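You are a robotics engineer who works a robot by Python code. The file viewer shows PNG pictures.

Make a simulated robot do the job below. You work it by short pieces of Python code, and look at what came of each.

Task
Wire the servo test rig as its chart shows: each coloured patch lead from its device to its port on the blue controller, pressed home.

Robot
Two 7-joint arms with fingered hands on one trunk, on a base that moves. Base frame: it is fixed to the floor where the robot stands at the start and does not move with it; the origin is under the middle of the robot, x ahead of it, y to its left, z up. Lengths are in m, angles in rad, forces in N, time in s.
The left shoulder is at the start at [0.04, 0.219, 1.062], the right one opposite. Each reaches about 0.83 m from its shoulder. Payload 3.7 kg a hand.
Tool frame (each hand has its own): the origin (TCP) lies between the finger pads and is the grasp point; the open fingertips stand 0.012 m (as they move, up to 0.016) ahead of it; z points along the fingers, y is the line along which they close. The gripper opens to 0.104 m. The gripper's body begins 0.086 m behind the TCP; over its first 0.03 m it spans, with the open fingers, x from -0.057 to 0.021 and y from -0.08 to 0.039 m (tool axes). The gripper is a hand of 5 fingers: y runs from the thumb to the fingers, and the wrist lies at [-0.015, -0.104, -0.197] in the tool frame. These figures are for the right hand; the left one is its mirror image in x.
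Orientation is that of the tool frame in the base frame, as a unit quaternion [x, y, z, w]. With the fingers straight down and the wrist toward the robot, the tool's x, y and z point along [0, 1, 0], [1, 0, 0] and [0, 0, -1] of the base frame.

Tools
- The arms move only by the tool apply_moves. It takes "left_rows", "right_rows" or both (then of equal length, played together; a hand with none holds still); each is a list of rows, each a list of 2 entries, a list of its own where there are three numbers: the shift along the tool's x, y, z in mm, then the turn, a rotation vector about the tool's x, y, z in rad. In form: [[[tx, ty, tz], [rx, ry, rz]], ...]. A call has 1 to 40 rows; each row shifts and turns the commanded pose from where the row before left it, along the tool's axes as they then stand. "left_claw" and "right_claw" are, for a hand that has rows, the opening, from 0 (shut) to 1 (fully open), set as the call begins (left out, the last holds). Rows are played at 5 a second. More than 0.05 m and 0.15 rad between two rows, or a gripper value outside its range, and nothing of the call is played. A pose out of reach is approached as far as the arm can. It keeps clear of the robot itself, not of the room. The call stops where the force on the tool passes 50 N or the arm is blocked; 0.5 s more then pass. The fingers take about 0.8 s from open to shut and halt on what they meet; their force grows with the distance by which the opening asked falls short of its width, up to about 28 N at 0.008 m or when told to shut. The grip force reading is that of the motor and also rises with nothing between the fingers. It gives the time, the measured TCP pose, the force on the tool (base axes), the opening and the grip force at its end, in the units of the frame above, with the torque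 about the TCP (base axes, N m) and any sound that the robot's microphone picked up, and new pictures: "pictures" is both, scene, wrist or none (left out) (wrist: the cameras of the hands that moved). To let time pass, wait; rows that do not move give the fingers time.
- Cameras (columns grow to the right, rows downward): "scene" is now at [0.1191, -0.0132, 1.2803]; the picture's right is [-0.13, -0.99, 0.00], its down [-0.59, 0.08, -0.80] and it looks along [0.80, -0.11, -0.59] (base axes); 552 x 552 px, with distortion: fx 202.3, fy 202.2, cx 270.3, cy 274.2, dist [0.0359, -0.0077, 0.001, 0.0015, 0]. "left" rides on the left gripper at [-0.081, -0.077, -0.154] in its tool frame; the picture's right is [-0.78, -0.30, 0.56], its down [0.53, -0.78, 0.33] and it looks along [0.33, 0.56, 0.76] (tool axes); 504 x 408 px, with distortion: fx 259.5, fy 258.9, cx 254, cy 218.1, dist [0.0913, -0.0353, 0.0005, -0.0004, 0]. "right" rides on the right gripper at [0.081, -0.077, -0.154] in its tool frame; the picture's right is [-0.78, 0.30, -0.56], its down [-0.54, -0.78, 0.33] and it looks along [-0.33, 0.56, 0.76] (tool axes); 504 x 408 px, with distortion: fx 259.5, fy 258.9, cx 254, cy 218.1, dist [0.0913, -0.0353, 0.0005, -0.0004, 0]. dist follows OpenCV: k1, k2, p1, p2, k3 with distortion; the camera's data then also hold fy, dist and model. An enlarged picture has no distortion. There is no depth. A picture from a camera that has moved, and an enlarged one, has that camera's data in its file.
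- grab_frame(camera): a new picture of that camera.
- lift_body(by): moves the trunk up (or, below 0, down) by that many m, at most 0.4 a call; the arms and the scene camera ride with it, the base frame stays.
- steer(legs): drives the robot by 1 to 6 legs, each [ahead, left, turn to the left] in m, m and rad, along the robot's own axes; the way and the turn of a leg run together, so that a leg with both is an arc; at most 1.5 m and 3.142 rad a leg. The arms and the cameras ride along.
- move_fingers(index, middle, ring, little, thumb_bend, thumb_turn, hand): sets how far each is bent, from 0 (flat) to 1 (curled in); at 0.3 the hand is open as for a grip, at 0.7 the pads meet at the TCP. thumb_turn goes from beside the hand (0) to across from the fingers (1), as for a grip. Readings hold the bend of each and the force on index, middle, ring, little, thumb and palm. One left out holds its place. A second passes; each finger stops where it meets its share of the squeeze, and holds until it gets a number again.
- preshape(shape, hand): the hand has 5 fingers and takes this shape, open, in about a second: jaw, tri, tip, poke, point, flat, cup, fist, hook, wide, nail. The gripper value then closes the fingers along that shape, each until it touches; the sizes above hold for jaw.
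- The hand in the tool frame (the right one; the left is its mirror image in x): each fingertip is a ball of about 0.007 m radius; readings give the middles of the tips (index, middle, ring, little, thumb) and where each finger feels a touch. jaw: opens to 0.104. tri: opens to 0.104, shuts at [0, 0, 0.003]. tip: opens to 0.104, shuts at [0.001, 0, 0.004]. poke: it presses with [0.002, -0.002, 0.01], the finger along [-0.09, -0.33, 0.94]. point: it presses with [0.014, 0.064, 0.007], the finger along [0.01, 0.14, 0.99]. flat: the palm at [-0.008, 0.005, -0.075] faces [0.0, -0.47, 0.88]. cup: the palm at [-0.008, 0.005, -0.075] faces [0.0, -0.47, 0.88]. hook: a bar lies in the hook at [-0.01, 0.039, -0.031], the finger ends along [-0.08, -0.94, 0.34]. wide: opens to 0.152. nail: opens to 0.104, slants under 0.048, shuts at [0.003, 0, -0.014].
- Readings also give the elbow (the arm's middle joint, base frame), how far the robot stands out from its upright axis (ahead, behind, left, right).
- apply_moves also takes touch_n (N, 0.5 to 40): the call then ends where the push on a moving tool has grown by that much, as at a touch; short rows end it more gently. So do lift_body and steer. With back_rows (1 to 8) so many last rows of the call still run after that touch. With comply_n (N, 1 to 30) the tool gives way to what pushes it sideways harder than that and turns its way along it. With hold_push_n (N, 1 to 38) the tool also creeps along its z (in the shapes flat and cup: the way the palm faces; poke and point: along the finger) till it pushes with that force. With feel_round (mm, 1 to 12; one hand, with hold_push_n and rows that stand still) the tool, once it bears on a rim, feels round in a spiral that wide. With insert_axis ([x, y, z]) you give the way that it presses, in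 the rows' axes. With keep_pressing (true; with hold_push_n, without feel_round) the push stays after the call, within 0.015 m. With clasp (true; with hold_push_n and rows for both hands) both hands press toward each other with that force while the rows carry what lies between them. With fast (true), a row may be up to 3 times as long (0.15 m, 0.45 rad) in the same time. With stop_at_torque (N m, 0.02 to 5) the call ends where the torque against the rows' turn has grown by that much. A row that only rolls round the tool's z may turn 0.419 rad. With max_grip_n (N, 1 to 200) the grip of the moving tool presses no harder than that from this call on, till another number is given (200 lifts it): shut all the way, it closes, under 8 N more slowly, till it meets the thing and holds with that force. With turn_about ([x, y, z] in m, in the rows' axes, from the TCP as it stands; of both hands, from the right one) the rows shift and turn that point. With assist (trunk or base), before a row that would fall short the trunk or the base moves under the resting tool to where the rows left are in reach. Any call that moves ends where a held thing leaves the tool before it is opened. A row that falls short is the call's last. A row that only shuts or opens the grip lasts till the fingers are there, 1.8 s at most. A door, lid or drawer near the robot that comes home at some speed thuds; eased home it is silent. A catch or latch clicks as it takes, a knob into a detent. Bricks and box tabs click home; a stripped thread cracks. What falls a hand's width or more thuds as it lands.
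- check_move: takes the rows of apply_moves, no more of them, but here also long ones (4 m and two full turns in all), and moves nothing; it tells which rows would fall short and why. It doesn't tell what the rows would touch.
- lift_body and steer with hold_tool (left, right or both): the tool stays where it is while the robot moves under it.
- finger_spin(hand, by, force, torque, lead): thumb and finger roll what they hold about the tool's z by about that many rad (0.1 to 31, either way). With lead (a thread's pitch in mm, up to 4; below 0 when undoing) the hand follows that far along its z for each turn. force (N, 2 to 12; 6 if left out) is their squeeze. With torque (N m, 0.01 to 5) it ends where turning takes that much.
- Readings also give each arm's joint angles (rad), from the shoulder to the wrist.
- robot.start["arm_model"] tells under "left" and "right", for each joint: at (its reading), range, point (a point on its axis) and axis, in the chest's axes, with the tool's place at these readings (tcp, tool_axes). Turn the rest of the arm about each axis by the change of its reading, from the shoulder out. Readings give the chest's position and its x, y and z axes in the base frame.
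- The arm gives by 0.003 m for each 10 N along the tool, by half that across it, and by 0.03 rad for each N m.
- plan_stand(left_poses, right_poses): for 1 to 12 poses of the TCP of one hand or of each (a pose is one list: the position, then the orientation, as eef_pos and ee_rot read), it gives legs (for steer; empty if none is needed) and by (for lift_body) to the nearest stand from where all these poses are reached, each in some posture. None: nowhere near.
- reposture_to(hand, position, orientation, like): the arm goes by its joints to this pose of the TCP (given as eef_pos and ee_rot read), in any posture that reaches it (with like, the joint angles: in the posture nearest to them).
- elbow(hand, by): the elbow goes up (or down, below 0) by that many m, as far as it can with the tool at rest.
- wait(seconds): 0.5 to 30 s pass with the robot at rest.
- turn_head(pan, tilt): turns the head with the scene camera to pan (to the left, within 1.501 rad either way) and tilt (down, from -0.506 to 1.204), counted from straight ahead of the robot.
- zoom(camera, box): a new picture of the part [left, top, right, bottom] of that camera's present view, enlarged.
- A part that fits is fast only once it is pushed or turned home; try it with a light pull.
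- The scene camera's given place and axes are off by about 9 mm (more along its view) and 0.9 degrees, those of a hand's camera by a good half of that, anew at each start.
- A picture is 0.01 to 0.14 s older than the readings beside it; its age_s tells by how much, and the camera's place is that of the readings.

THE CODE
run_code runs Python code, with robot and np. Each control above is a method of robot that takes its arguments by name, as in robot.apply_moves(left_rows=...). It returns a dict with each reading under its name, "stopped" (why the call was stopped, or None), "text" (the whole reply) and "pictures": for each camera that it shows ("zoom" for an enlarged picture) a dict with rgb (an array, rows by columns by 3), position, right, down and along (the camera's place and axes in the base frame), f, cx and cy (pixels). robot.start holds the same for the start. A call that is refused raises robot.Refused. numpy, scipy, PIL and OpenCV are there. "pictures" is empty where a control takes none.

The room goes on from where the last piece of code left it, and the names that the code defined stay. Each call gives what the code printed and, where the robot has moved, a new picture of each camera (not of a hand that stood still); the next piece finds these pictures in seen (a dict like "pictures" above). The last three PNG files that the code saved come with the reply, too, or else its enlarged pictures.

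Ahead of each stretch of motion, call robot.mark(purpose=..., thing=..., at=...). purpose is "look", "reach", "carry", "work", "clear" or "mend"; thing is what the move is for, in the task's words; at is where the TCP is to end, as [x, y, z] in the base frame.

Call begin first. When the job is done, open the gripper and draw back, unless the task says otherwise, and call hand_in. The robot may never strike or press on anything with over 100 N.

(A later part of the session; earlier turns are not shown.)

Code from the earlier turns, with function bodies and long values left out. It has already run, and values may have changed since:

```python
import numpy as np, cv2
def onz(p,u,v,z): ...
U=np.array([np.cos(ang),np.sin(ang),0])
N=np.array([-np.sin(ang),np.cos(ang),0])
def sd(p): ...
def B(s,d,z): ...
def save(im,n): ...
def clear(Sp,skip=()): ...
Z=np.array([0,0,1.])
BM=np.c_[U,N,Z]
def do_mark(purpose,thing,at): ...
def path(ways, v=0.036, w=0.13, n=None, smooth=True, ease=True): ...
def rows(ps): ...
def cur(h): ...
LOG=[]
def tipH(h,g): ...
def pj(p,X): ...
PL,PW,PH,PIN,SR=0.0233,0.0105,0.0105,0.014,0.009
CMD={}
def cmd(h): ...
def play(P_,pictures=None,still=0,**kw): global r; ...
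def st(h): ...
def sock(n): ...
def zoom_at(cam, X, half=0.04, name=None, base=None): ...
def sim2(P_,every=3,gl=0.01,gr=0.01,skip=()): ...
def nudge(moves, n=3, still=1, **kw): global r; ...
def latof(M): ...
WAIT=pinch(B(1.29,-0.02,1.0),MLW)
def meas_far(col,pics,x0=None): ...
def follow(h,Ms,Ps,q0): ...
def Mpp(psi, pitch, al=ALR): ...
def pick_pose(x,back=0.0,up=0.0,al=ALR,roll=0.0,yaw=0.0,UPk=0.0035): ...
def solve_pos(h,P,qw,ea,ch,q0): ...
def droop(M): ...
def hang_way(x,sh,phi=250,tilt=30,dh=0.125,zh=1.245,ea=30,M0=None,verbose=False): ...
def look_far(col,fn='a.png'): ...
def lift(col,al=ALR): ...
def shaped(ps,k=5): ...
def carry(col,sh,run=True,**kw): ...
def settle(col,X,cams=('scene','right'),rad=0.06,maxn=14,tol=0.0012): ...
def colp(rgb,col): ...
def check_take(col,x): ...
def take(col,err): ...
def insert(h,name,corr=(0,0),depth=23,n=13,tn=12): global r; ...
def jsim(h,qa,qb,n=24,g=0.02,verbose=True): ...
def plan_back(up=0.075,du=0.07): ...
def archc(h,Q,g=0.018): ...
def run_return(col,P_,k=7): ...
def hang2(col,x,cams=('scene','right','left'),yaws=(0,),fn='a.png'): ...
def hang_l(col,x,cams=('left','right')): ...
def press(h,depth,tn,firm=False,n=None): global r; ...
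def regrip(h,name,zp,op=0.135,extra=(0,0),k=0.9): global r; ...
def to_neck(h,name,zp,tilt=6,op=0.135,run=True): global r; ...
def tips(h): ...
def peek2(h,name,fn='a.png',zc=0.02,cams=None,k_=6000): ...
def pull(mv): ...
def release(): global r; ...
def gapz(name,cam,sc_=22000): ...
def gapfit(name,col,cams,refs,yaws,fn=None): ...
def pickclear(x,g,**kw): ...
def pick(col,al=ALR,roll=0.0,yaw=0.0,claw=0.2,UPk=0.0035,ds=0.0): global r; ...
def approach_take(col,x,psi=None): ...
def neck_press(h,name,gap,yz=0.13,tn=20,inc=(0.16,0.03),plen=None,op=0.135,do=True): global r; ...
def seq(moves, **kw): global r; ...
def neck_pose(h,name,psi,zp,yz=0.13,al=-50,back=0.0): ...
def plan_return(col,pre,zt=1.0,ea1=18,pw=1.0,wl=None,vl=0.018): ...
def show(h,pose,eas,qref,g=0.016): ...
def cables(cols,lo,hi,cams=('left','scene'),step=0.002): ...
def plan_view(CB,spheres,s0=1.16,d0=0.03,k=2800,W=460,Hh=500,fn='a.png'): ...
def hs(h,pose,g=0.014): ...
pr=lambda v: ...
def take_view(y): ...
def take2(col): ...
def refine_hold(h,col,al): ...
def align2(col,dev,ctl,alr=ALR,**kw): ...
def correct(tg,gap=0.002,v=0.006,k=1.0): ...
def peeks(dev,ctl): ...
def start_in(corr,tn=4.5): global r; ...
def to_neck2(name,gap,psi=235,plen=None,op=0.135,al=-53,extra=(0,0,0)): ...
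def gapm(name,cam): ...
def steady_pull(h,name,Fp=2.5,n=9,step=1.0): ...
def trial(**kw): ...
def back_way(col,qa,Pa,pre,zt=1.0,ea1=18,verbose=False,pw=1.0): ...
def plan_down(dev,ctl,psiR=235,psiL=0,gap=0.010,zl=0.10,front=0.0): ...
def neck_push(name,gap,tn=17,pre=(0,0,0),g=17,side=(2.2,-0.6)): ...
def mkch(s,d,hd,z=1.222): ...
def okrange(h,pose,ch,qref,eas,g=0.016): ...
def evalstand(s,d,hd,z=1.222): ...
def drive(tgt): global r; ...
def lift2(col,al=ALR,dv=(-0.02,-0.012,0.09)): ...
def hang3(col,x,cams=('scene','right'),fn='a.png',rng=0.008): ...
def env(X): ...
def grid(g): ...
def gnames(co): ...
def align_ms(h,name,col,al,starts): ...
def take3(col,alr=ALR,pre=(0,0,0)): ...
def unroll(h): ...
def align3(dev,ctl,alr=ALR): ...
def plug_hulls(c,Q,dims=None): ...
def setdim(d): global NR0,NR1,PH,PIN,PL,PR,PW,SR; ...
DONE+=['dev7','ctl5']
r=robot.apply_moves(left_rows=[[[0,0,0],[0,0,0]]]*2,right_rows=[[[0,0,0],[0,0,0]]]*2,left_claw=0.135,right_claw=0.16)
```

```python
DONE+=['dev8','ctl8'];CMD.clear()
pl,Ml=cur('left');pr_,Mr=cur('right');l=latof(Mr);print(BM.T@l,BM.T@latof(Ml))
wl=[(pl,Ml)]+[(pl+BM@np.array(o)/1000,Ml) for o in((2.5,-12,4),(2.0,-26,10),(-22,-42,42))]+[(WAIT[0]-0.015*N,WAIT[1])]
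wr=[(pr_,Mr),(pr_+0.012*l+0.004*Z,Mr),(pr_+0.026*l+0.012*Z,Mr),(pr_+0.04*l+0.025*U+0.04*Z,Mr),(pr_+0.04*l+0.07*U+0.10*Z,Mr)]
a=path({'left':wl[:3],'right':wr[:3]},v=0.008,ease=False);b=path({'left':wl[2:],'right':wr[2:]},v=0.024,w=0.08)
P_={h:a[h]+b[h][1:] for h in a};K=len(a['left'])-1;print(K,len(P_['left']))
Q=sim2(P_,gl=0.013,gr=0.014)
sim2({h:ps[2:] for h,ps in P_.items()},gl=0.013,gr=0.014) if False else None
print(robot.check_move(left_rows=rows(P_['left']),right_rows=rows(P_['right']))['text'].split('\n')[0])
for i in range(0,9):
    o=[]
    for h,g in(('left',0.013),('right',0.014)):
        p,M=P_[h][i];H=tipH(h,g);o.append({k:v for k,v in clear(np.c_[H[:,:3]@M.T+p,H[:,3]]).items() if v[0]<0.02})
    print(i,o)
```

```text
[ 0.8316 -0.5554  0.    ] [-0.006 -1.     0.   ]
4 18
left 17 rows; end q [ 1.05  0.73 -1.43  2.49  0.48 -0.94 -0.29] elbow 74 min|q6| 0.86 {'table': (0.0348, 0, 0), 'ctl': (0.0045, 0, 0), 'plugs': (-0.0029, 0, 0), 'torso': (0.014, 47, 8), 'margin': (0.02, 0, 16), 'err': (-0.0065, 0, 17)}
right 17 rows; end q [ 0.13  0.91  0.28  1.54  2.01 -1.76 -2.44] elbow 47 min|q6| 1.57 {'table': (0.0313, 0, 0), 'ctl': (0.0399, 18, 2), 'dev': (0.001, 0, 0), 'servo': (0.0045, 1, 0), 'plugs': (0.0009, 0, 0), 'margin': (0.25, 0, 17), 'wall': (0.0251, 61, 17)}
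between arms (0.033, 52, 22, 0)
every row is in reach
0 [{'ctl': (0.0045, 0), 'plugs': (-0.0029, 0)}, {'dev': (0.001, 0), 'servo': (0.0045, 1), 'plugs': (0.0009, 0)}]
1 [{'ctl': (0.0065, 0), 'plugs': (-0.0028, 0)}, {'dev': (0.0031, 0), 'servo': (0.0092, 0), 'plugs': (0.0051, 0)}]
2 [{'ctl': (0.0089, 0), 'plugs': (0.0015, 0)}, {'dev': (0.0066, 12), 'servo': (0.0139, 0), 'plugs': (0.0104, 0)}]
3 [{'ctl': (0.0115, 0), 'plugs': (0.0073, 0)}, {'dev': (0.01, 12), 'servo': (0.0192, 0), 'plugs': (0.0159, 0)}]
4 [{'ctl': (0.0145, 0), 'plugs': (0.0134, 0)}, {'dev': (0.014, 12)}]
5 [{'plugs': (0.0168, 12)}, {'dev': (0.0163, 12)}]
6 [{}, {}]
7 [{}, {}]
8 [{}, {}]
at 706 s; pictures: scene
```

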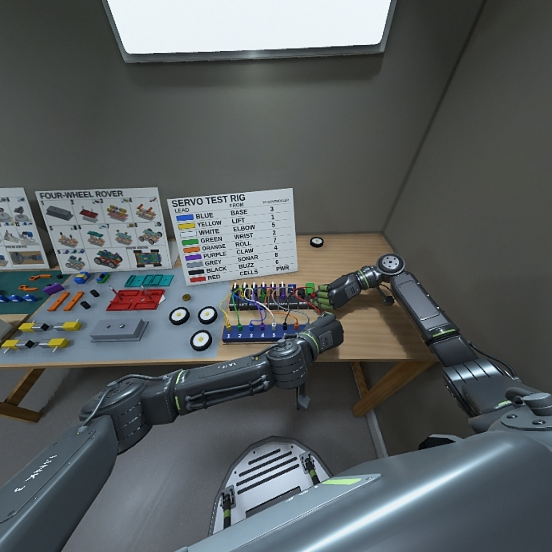

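```python
wl=[(pl,Ml)]+[(pl+BM@np.array(o)/1000,Ml) for o in((2.5,-12,4),(2.0,-25,11),(-22,-35,46))]+[WAIT]
wr=[(pr_,Mr),(pr_+0.012*l+0.004*Z,Mr),(pr_+0.026*l+0.012*Z,Mr),(pr_+0.036*l+0.02*U+0.045*Z,Mr),(pr_+0.036*l+0.045*U+0.135*Z,Mr)]
a=path({'left':wl[:3],'right':wr[:3]},v=0.008,ease=False);b=path({'left':wl[2:],'right':wr[2:]},v=0.024,w=0.08)
P_={h:a[h]+b[h][1:] for h in a};K=len(a['left'])-1
Q=sim2(P_,gl=0.013,gr=0.014)
c=robot.check_move(left_rows=rows(P_['left']),right_rows=rows(P_['right']))['text'].split('\n')[0];print(c)
if c.startswith('every'):
    do_mark('clear','red lead',P_['right'][-1][0]);K=6
    play({h:ps[:K+1] for h,ps in P_.items()});st('left');st('right');print(r.get('heard'))
    save(np.vstack([np.hstack([gapz('dev8','right'),gapz('ctl8','right'),gapz('ctl7','right')]),np.hstack([gapz('ctl8','left'),gapz('ctl7','left'),gapz('ctl6','left')])]),'a.png')
    za=zoom_at('right',B(1.44,0.161,0.895),0.04);zb=zoom_at('right',B(1.42,0.053,0.895),0.06);save(np.hstack([za['rgb'],zb['rgb']]),'b.png')
```

```text
left 17 rows; end q [ 1.07  0.72 -1.42  2.46  0.52 -0.91 -0.31] elbow 75 min|q6| 0.86 {'table': (0.0348, 0, 0), 'ctl': (0.0045, 0, 0), 'plugs': (-0.0029, 0, 0), 'torso': (0.016, 56, 1), 'margin': (0.06, 0, 16)}
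right 17 rows; end q [ 0.21  0.91  0.24  1.63  2.02 -1.72 -2.31] elbow 45 min|q6| 1.57 {'table': (0.0313, 0, 0), 'ctl': (0.0399, 18, 2), 'dev': (0.001, 0, 0), 'servo': (0.0045, 1, 0), 'plugs': (0.0009, 0, 0), 'margin': (0.29, 0, 15), 'wall': (0.0297, 61, 17)}
between arms (0.033, 52, 22, 0)
every row is in reach
right off by [-0.0023 -0.0002  0.0006] 0.002
t 707.9 left pinch [1.4878 0.0236 0.9256] F [-0.1  0.  -0.5] ff [0.0, 0.0, 0.1, 0.0, 0.0, 0.0] open 0.0132 grip 0.0 {}
t 707.9 right pinch [1.5304 0.1393 0.9105] F [ 0.4 -0.   0.6] ff [0.1, 0.1, 0.0, 0.0, 0.0, 0.1] open 0.0149 grip 0.0 {}
None
at 708 s; pictures: scene, right, left, a.png, b.png
```

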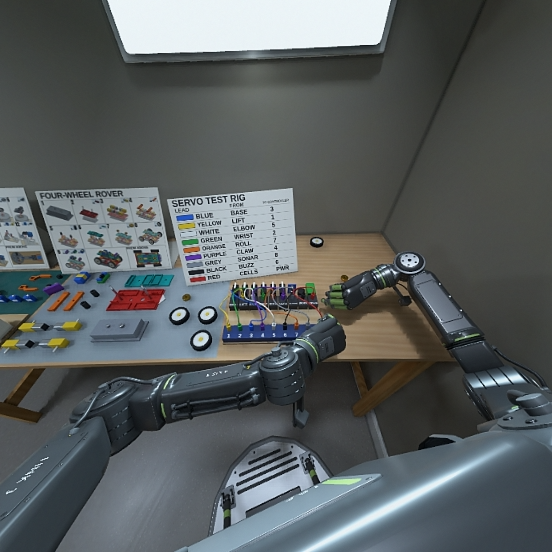

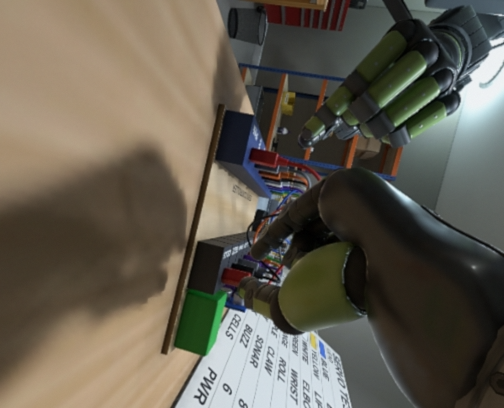

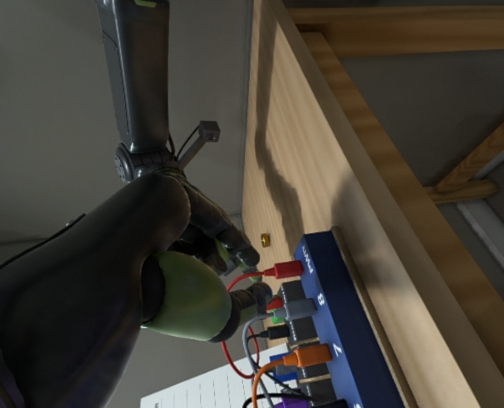

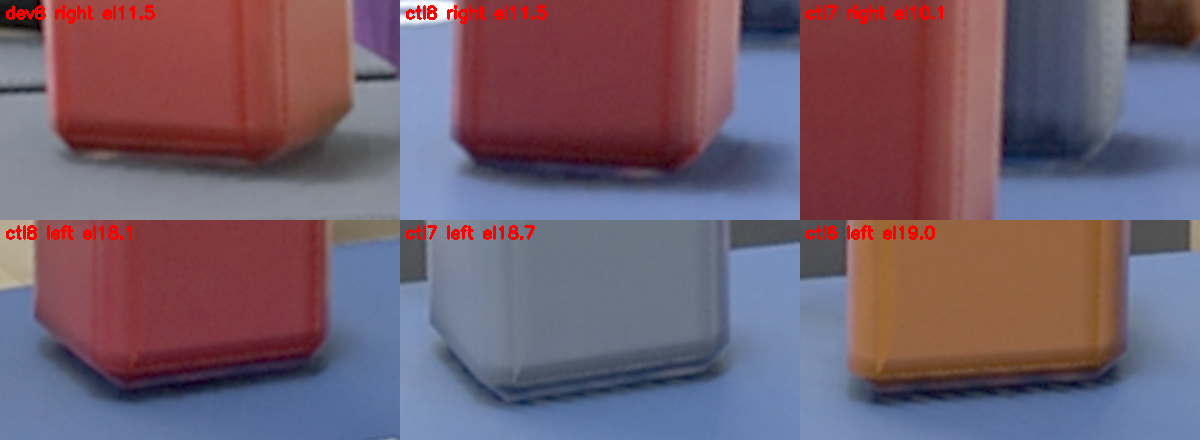

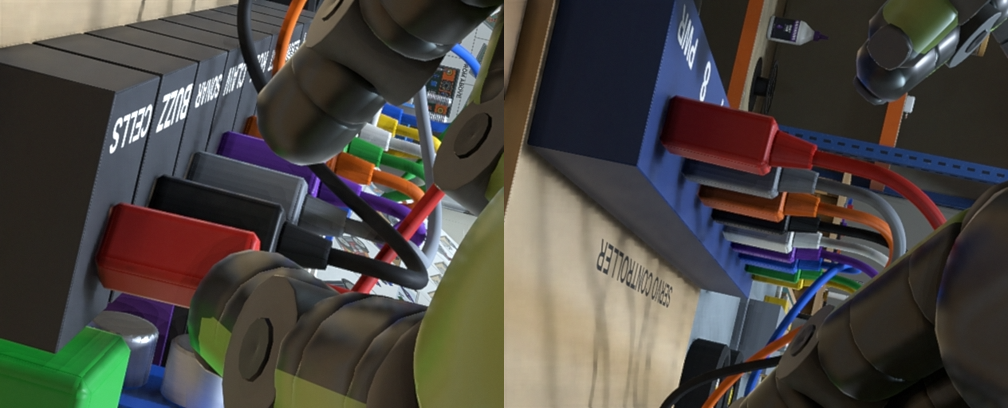

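```python
def rowview(cam,X,half,names,sc_=9000,size=(420,560),zc=0.0):
    q=zoom_at(cam,X,half);u=pj(q,X[None])[0];k=q['f']/((X-q['position'])@q['along']);sc=sc_/k
    dn=pj(q,(X-0.01*Z)[None])[0]-u;a=np.arctan2(dn[0],dn[1]);A=sc*np.array([[np.cos(a),-np.sin(a)],[np.sin(a),np.cos(a)]]);A=np.c_[A,np.array(size)/2-A@u]
    im=cv2.warpAffine(np.ascontiguousarray(q['rgb']),A,size,flags=cv2.INTER_CUBIC);im=(255*(im/255.)**0.75).astype(np.uint8)
    for n in names:
        P=pj(q,np.array([sock(n)+(PL+SR)*Z]))@A[:,:2].T+A[:,2];cv2.circle(im,tuple(int(v) for v in P[0]),2,(0,255,255),-1)
    return im
a=rowview('right',B(1.40,0.161,0.902),0.04,['dev%d'%i for i in range(9)],sc_=11000,size=(560,620))
b=rowview('right',B(1.40,0.053,0.902),0.04,['ctl%d'%i for i in range(9)],sc_=11000,size=(560,620))
save(np.hstack([a,b]),'a.png')
```

```text
at 708 s; pictures: a.png
```

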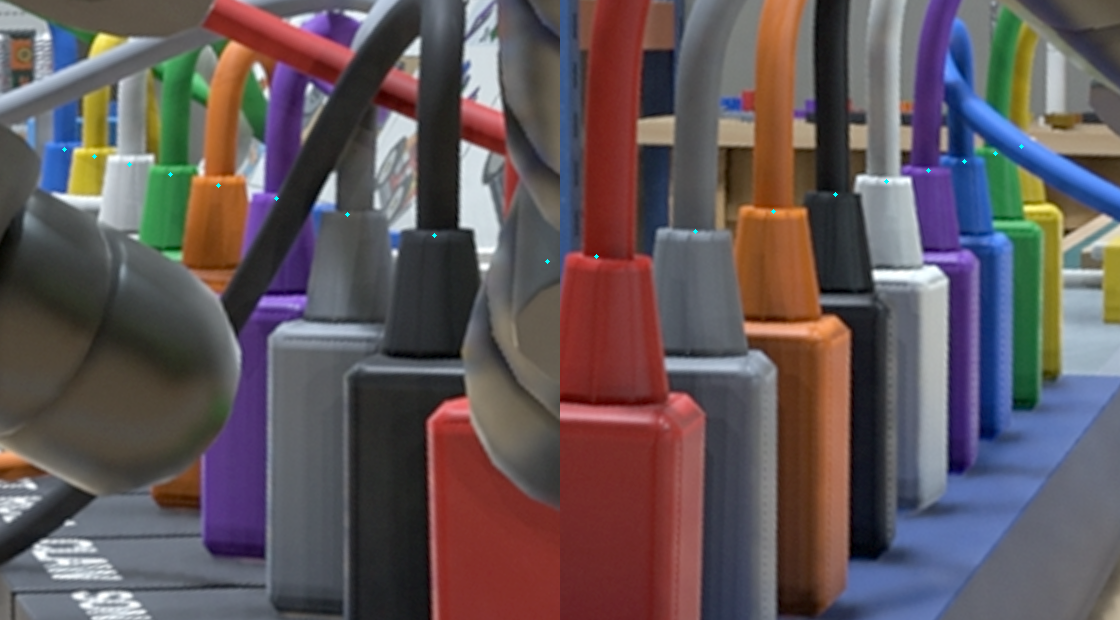

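```python
K2=11
for i in(K2,14,17):
    o=[]
    for h in('left','right'):
        p,M=P_[h][i];H=tipH(h,0.104);o.append((np.round(sd(p),3),{k:v for k,v in clear(np.c_[H[:,:3]@M.T+p,H[:,3]]).items()}))
    print(i,o)
play({h:[cmd(h)]+ps[K+1:K2+1] for h,ps in P_.items()});st('left');st('right');print(r.get('heard'))
ims=[]
for i in range(9):
    try: ims.append(cv2.resize(gapz('ctl%d'%i,'left'),(300,165)))
    except Exception as e: ims.append(np.zeros((165,300,3),np.uint8))
save(np.vstack([np.hstack(ims[k:k+3]) for k in(0,3,6)]),'a.png')
```

```text
11 [(array([ 1.399, -0.004,  0.983]), {}), (array([1.566, 0.135, 0.964]), {'plugs': (0.0449, 12)})]
14 [(array([ 1.336, -0.016,  0.999]), {}), (array([1.576, 0.135, 1.   ]), {})]
17 [(array([ 1.29 , -0.022,  1.002]), {}), (array([1.578, 0.135, 1.026]), {})]
left off by [ 0.0017 -0.0002  0.0014] 0.005
t 709.5 left pinch [ 1.4004 -0.002   0.9827] F [-0.  -0.4 -0.3] ff [0.0, 0.1, 0.0, 0.1, 0.1, 0.0] open 0.0133 grip 0.0 {}
t 709.5 right pinch [1.5638 0.1378 0.9613] F [ 0.9  0.  -0.3] ff [0.0, 0.0, 0.1, 0.0, 0.0, 0.0] open 0.0149 grip 0.2 {}
None
at 709 s; pictures: scene, right, left, a.png
```

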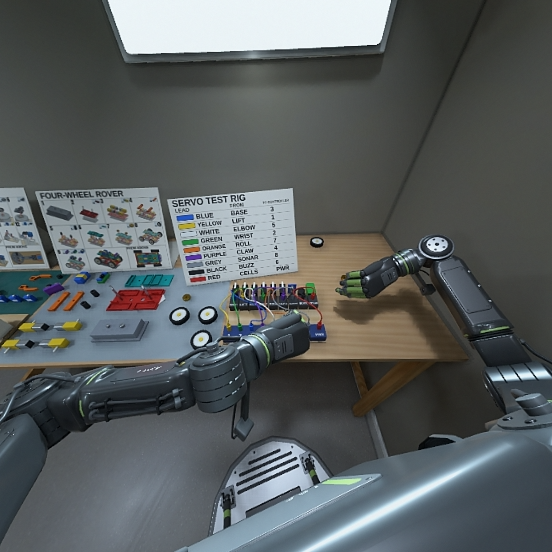

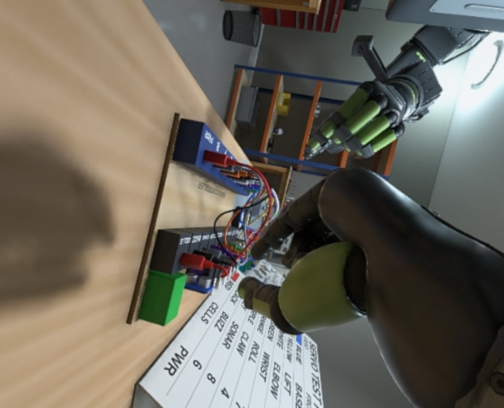

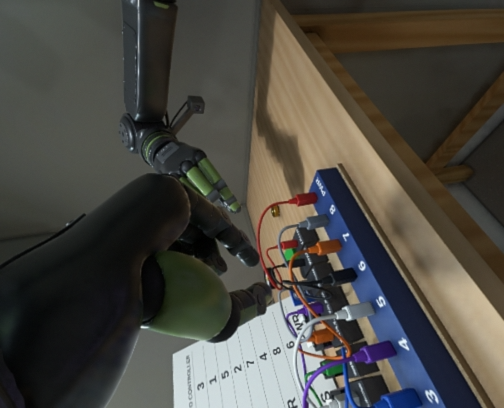

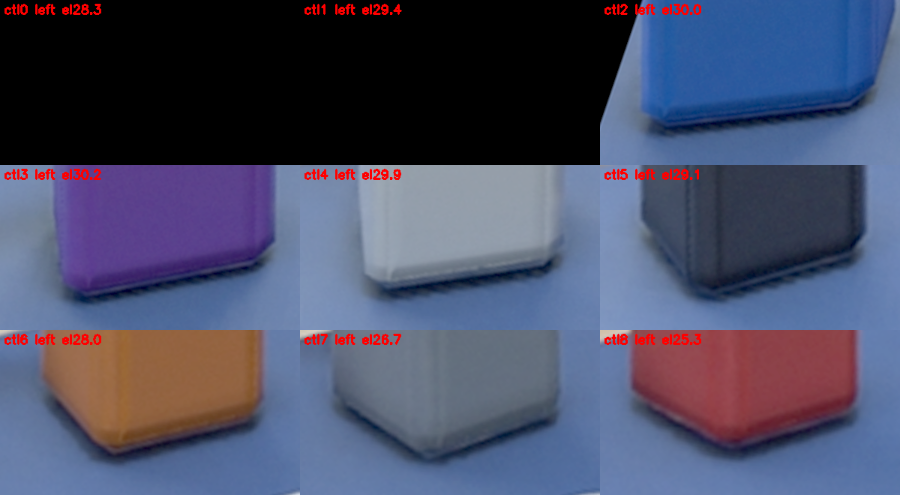

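```python
play({h:[cmd(h)]+ps[K2+1:] for h,ps in P_.items()},left_claw=1.0,right_claw=1.0);st('left');st('right');print(r.get('heard'))
q=zoom_at('scene',B(1.37,0.105,0.89),0.16);save(cv2.resize(q['rgb'],(1000,1000),interpolation=cv2.INTER_CUBIC),'a.png')
z=robot.zoom(camera='scene',box=[162,170,302,310])['pictures']['zoom'];save(z['rgb'],'b.png')
print([(l['time'],l.get('heard')) for l in LOG if l.get('heard')])
```

```text
t 711.0 left pinch [ 1.2888 -0.02    0.9995] F [-0.   0.5  0.9] ff [0.0, 0.1, 0.1, 0.1, 0.0, 0.0] open 0.1013 grip 0.1 {}
t 711.0 right pinch [1.5755 0.1376 1.0233] F [0.3 0.4 0.1] ff [0.0, 0.0, 0.0, 0.0, 0.0, 0.0] open 0.0974 grip 0.0 {}
None
[(159.6, 'snap'), (168.5, 'snap'), (225.7, 'snap'), (229.1, 'snap'), (296.3, 'snap'), (298.2, 'snap'), (362.9, 'snap'), (364.7, 'snap'), (453.0, 'snap'), (455.4, 'snap'), (478.1, 'pop'), (481.4, 'snap'), (491.3, 'pop'), (493.5, 'snap'), (539.4, 'snap'), (541.7, 'snap'), (592.5, 'snap'), (596.4, 'snap'), (655.1, 'snap'), (657.6, 'snap'), (699.7, 'snap'), (704.4, 'snap')]
at 713 s; pictures: scene, right, left, a.png, b.png
```

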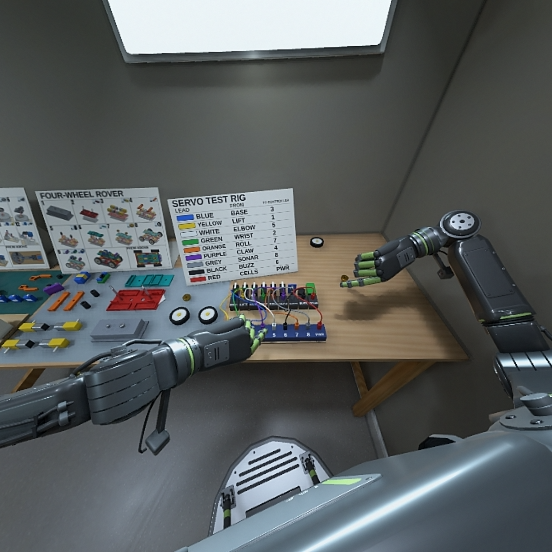

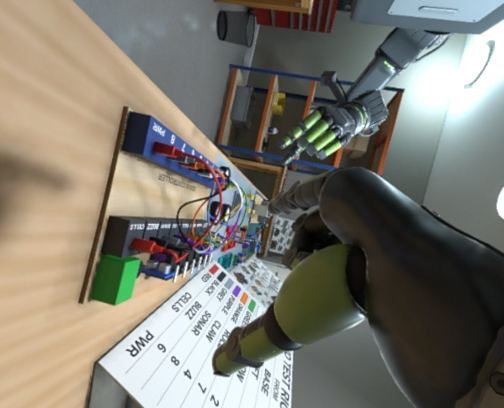

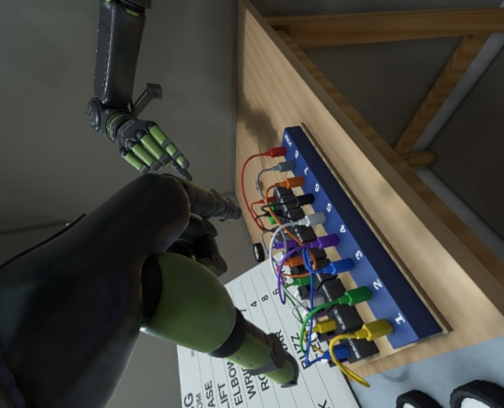

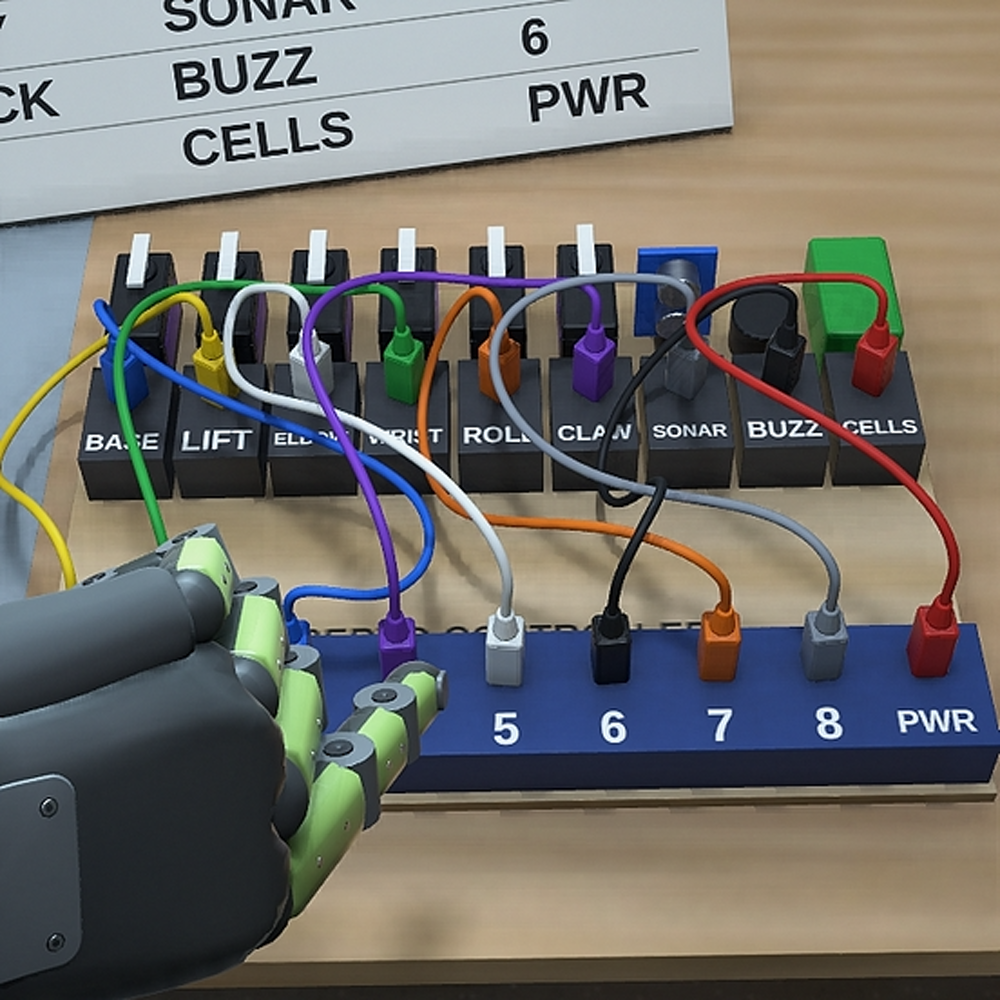

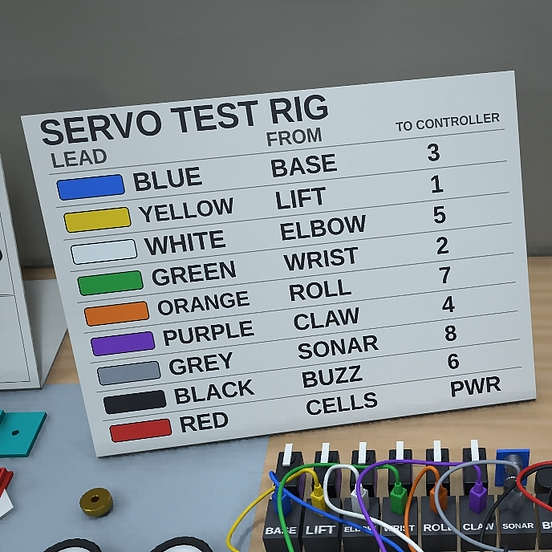

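```python
ims=[cv2.resize(gapz('ctl%d'%i,'left'),(300,165)) for i in range(3)]
ims+=[cv2.resize(gapz('dev%d'%i,'scene',sc_=16000),(300,165)) for i in range(9)]
save(np.vstack([np.hstack(ims[k:k+3]) for k in(0,3,6,9)]),'a.png')
a=rowview('left',B(1.30,0.161,0.895),0.09,['dev%d'%i for i in range(6)],sc_=6000,size=(1000,420))
b=rowview('left',B(1.29,0.053,0.895),0.08,['ctl%d'%i for i in range(6)],sc_=6000,size=(1000,420))
save(np.vstack([a,b]),'b.png')
s0=robot.start['pictures'].keys();print(s0)
print(sd(onz(zoom_at('scene',B(1.633,0.269,0.857),0.04),276,276,0.857)))
```

```text
dict_keys(['scene', 'right', 'left'])
[1.6297 0.27   0.857 ]
at 729 s; pictures: a.png, b.png
```

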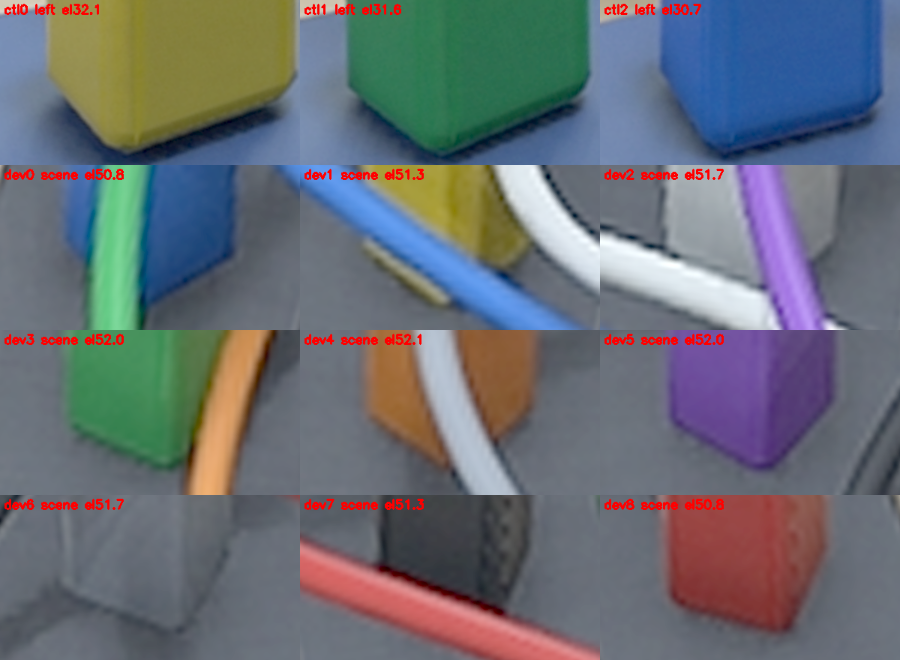

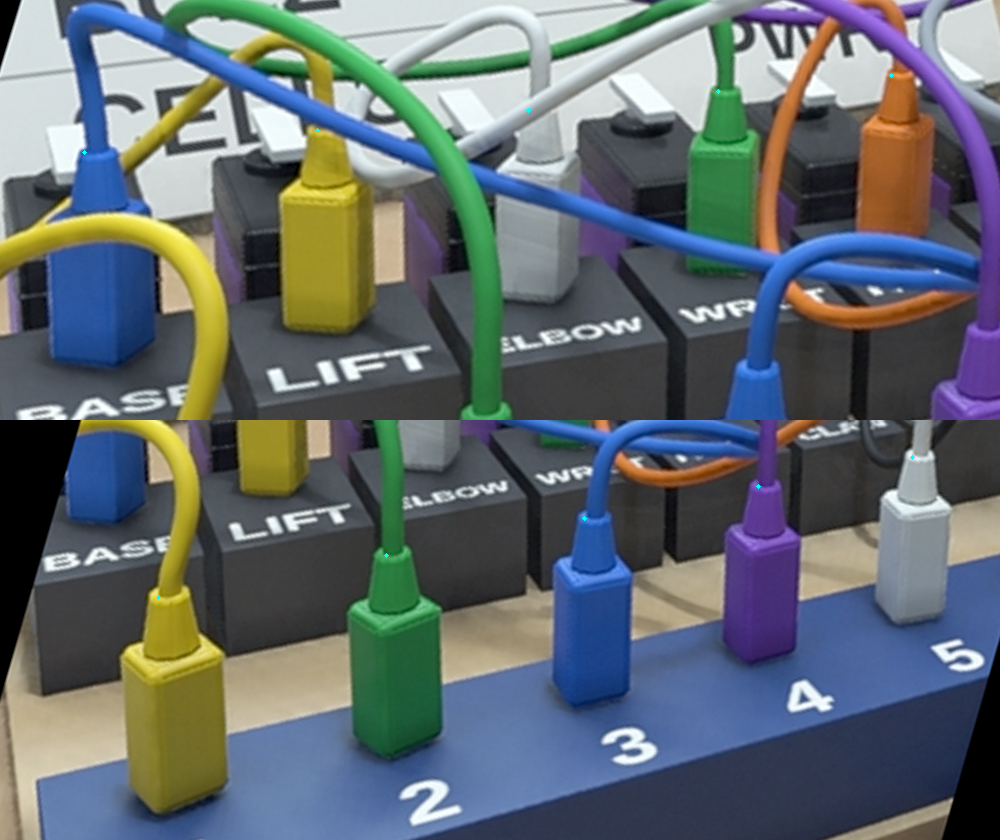

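Request:
hand_in()

```text
Handed in.
```

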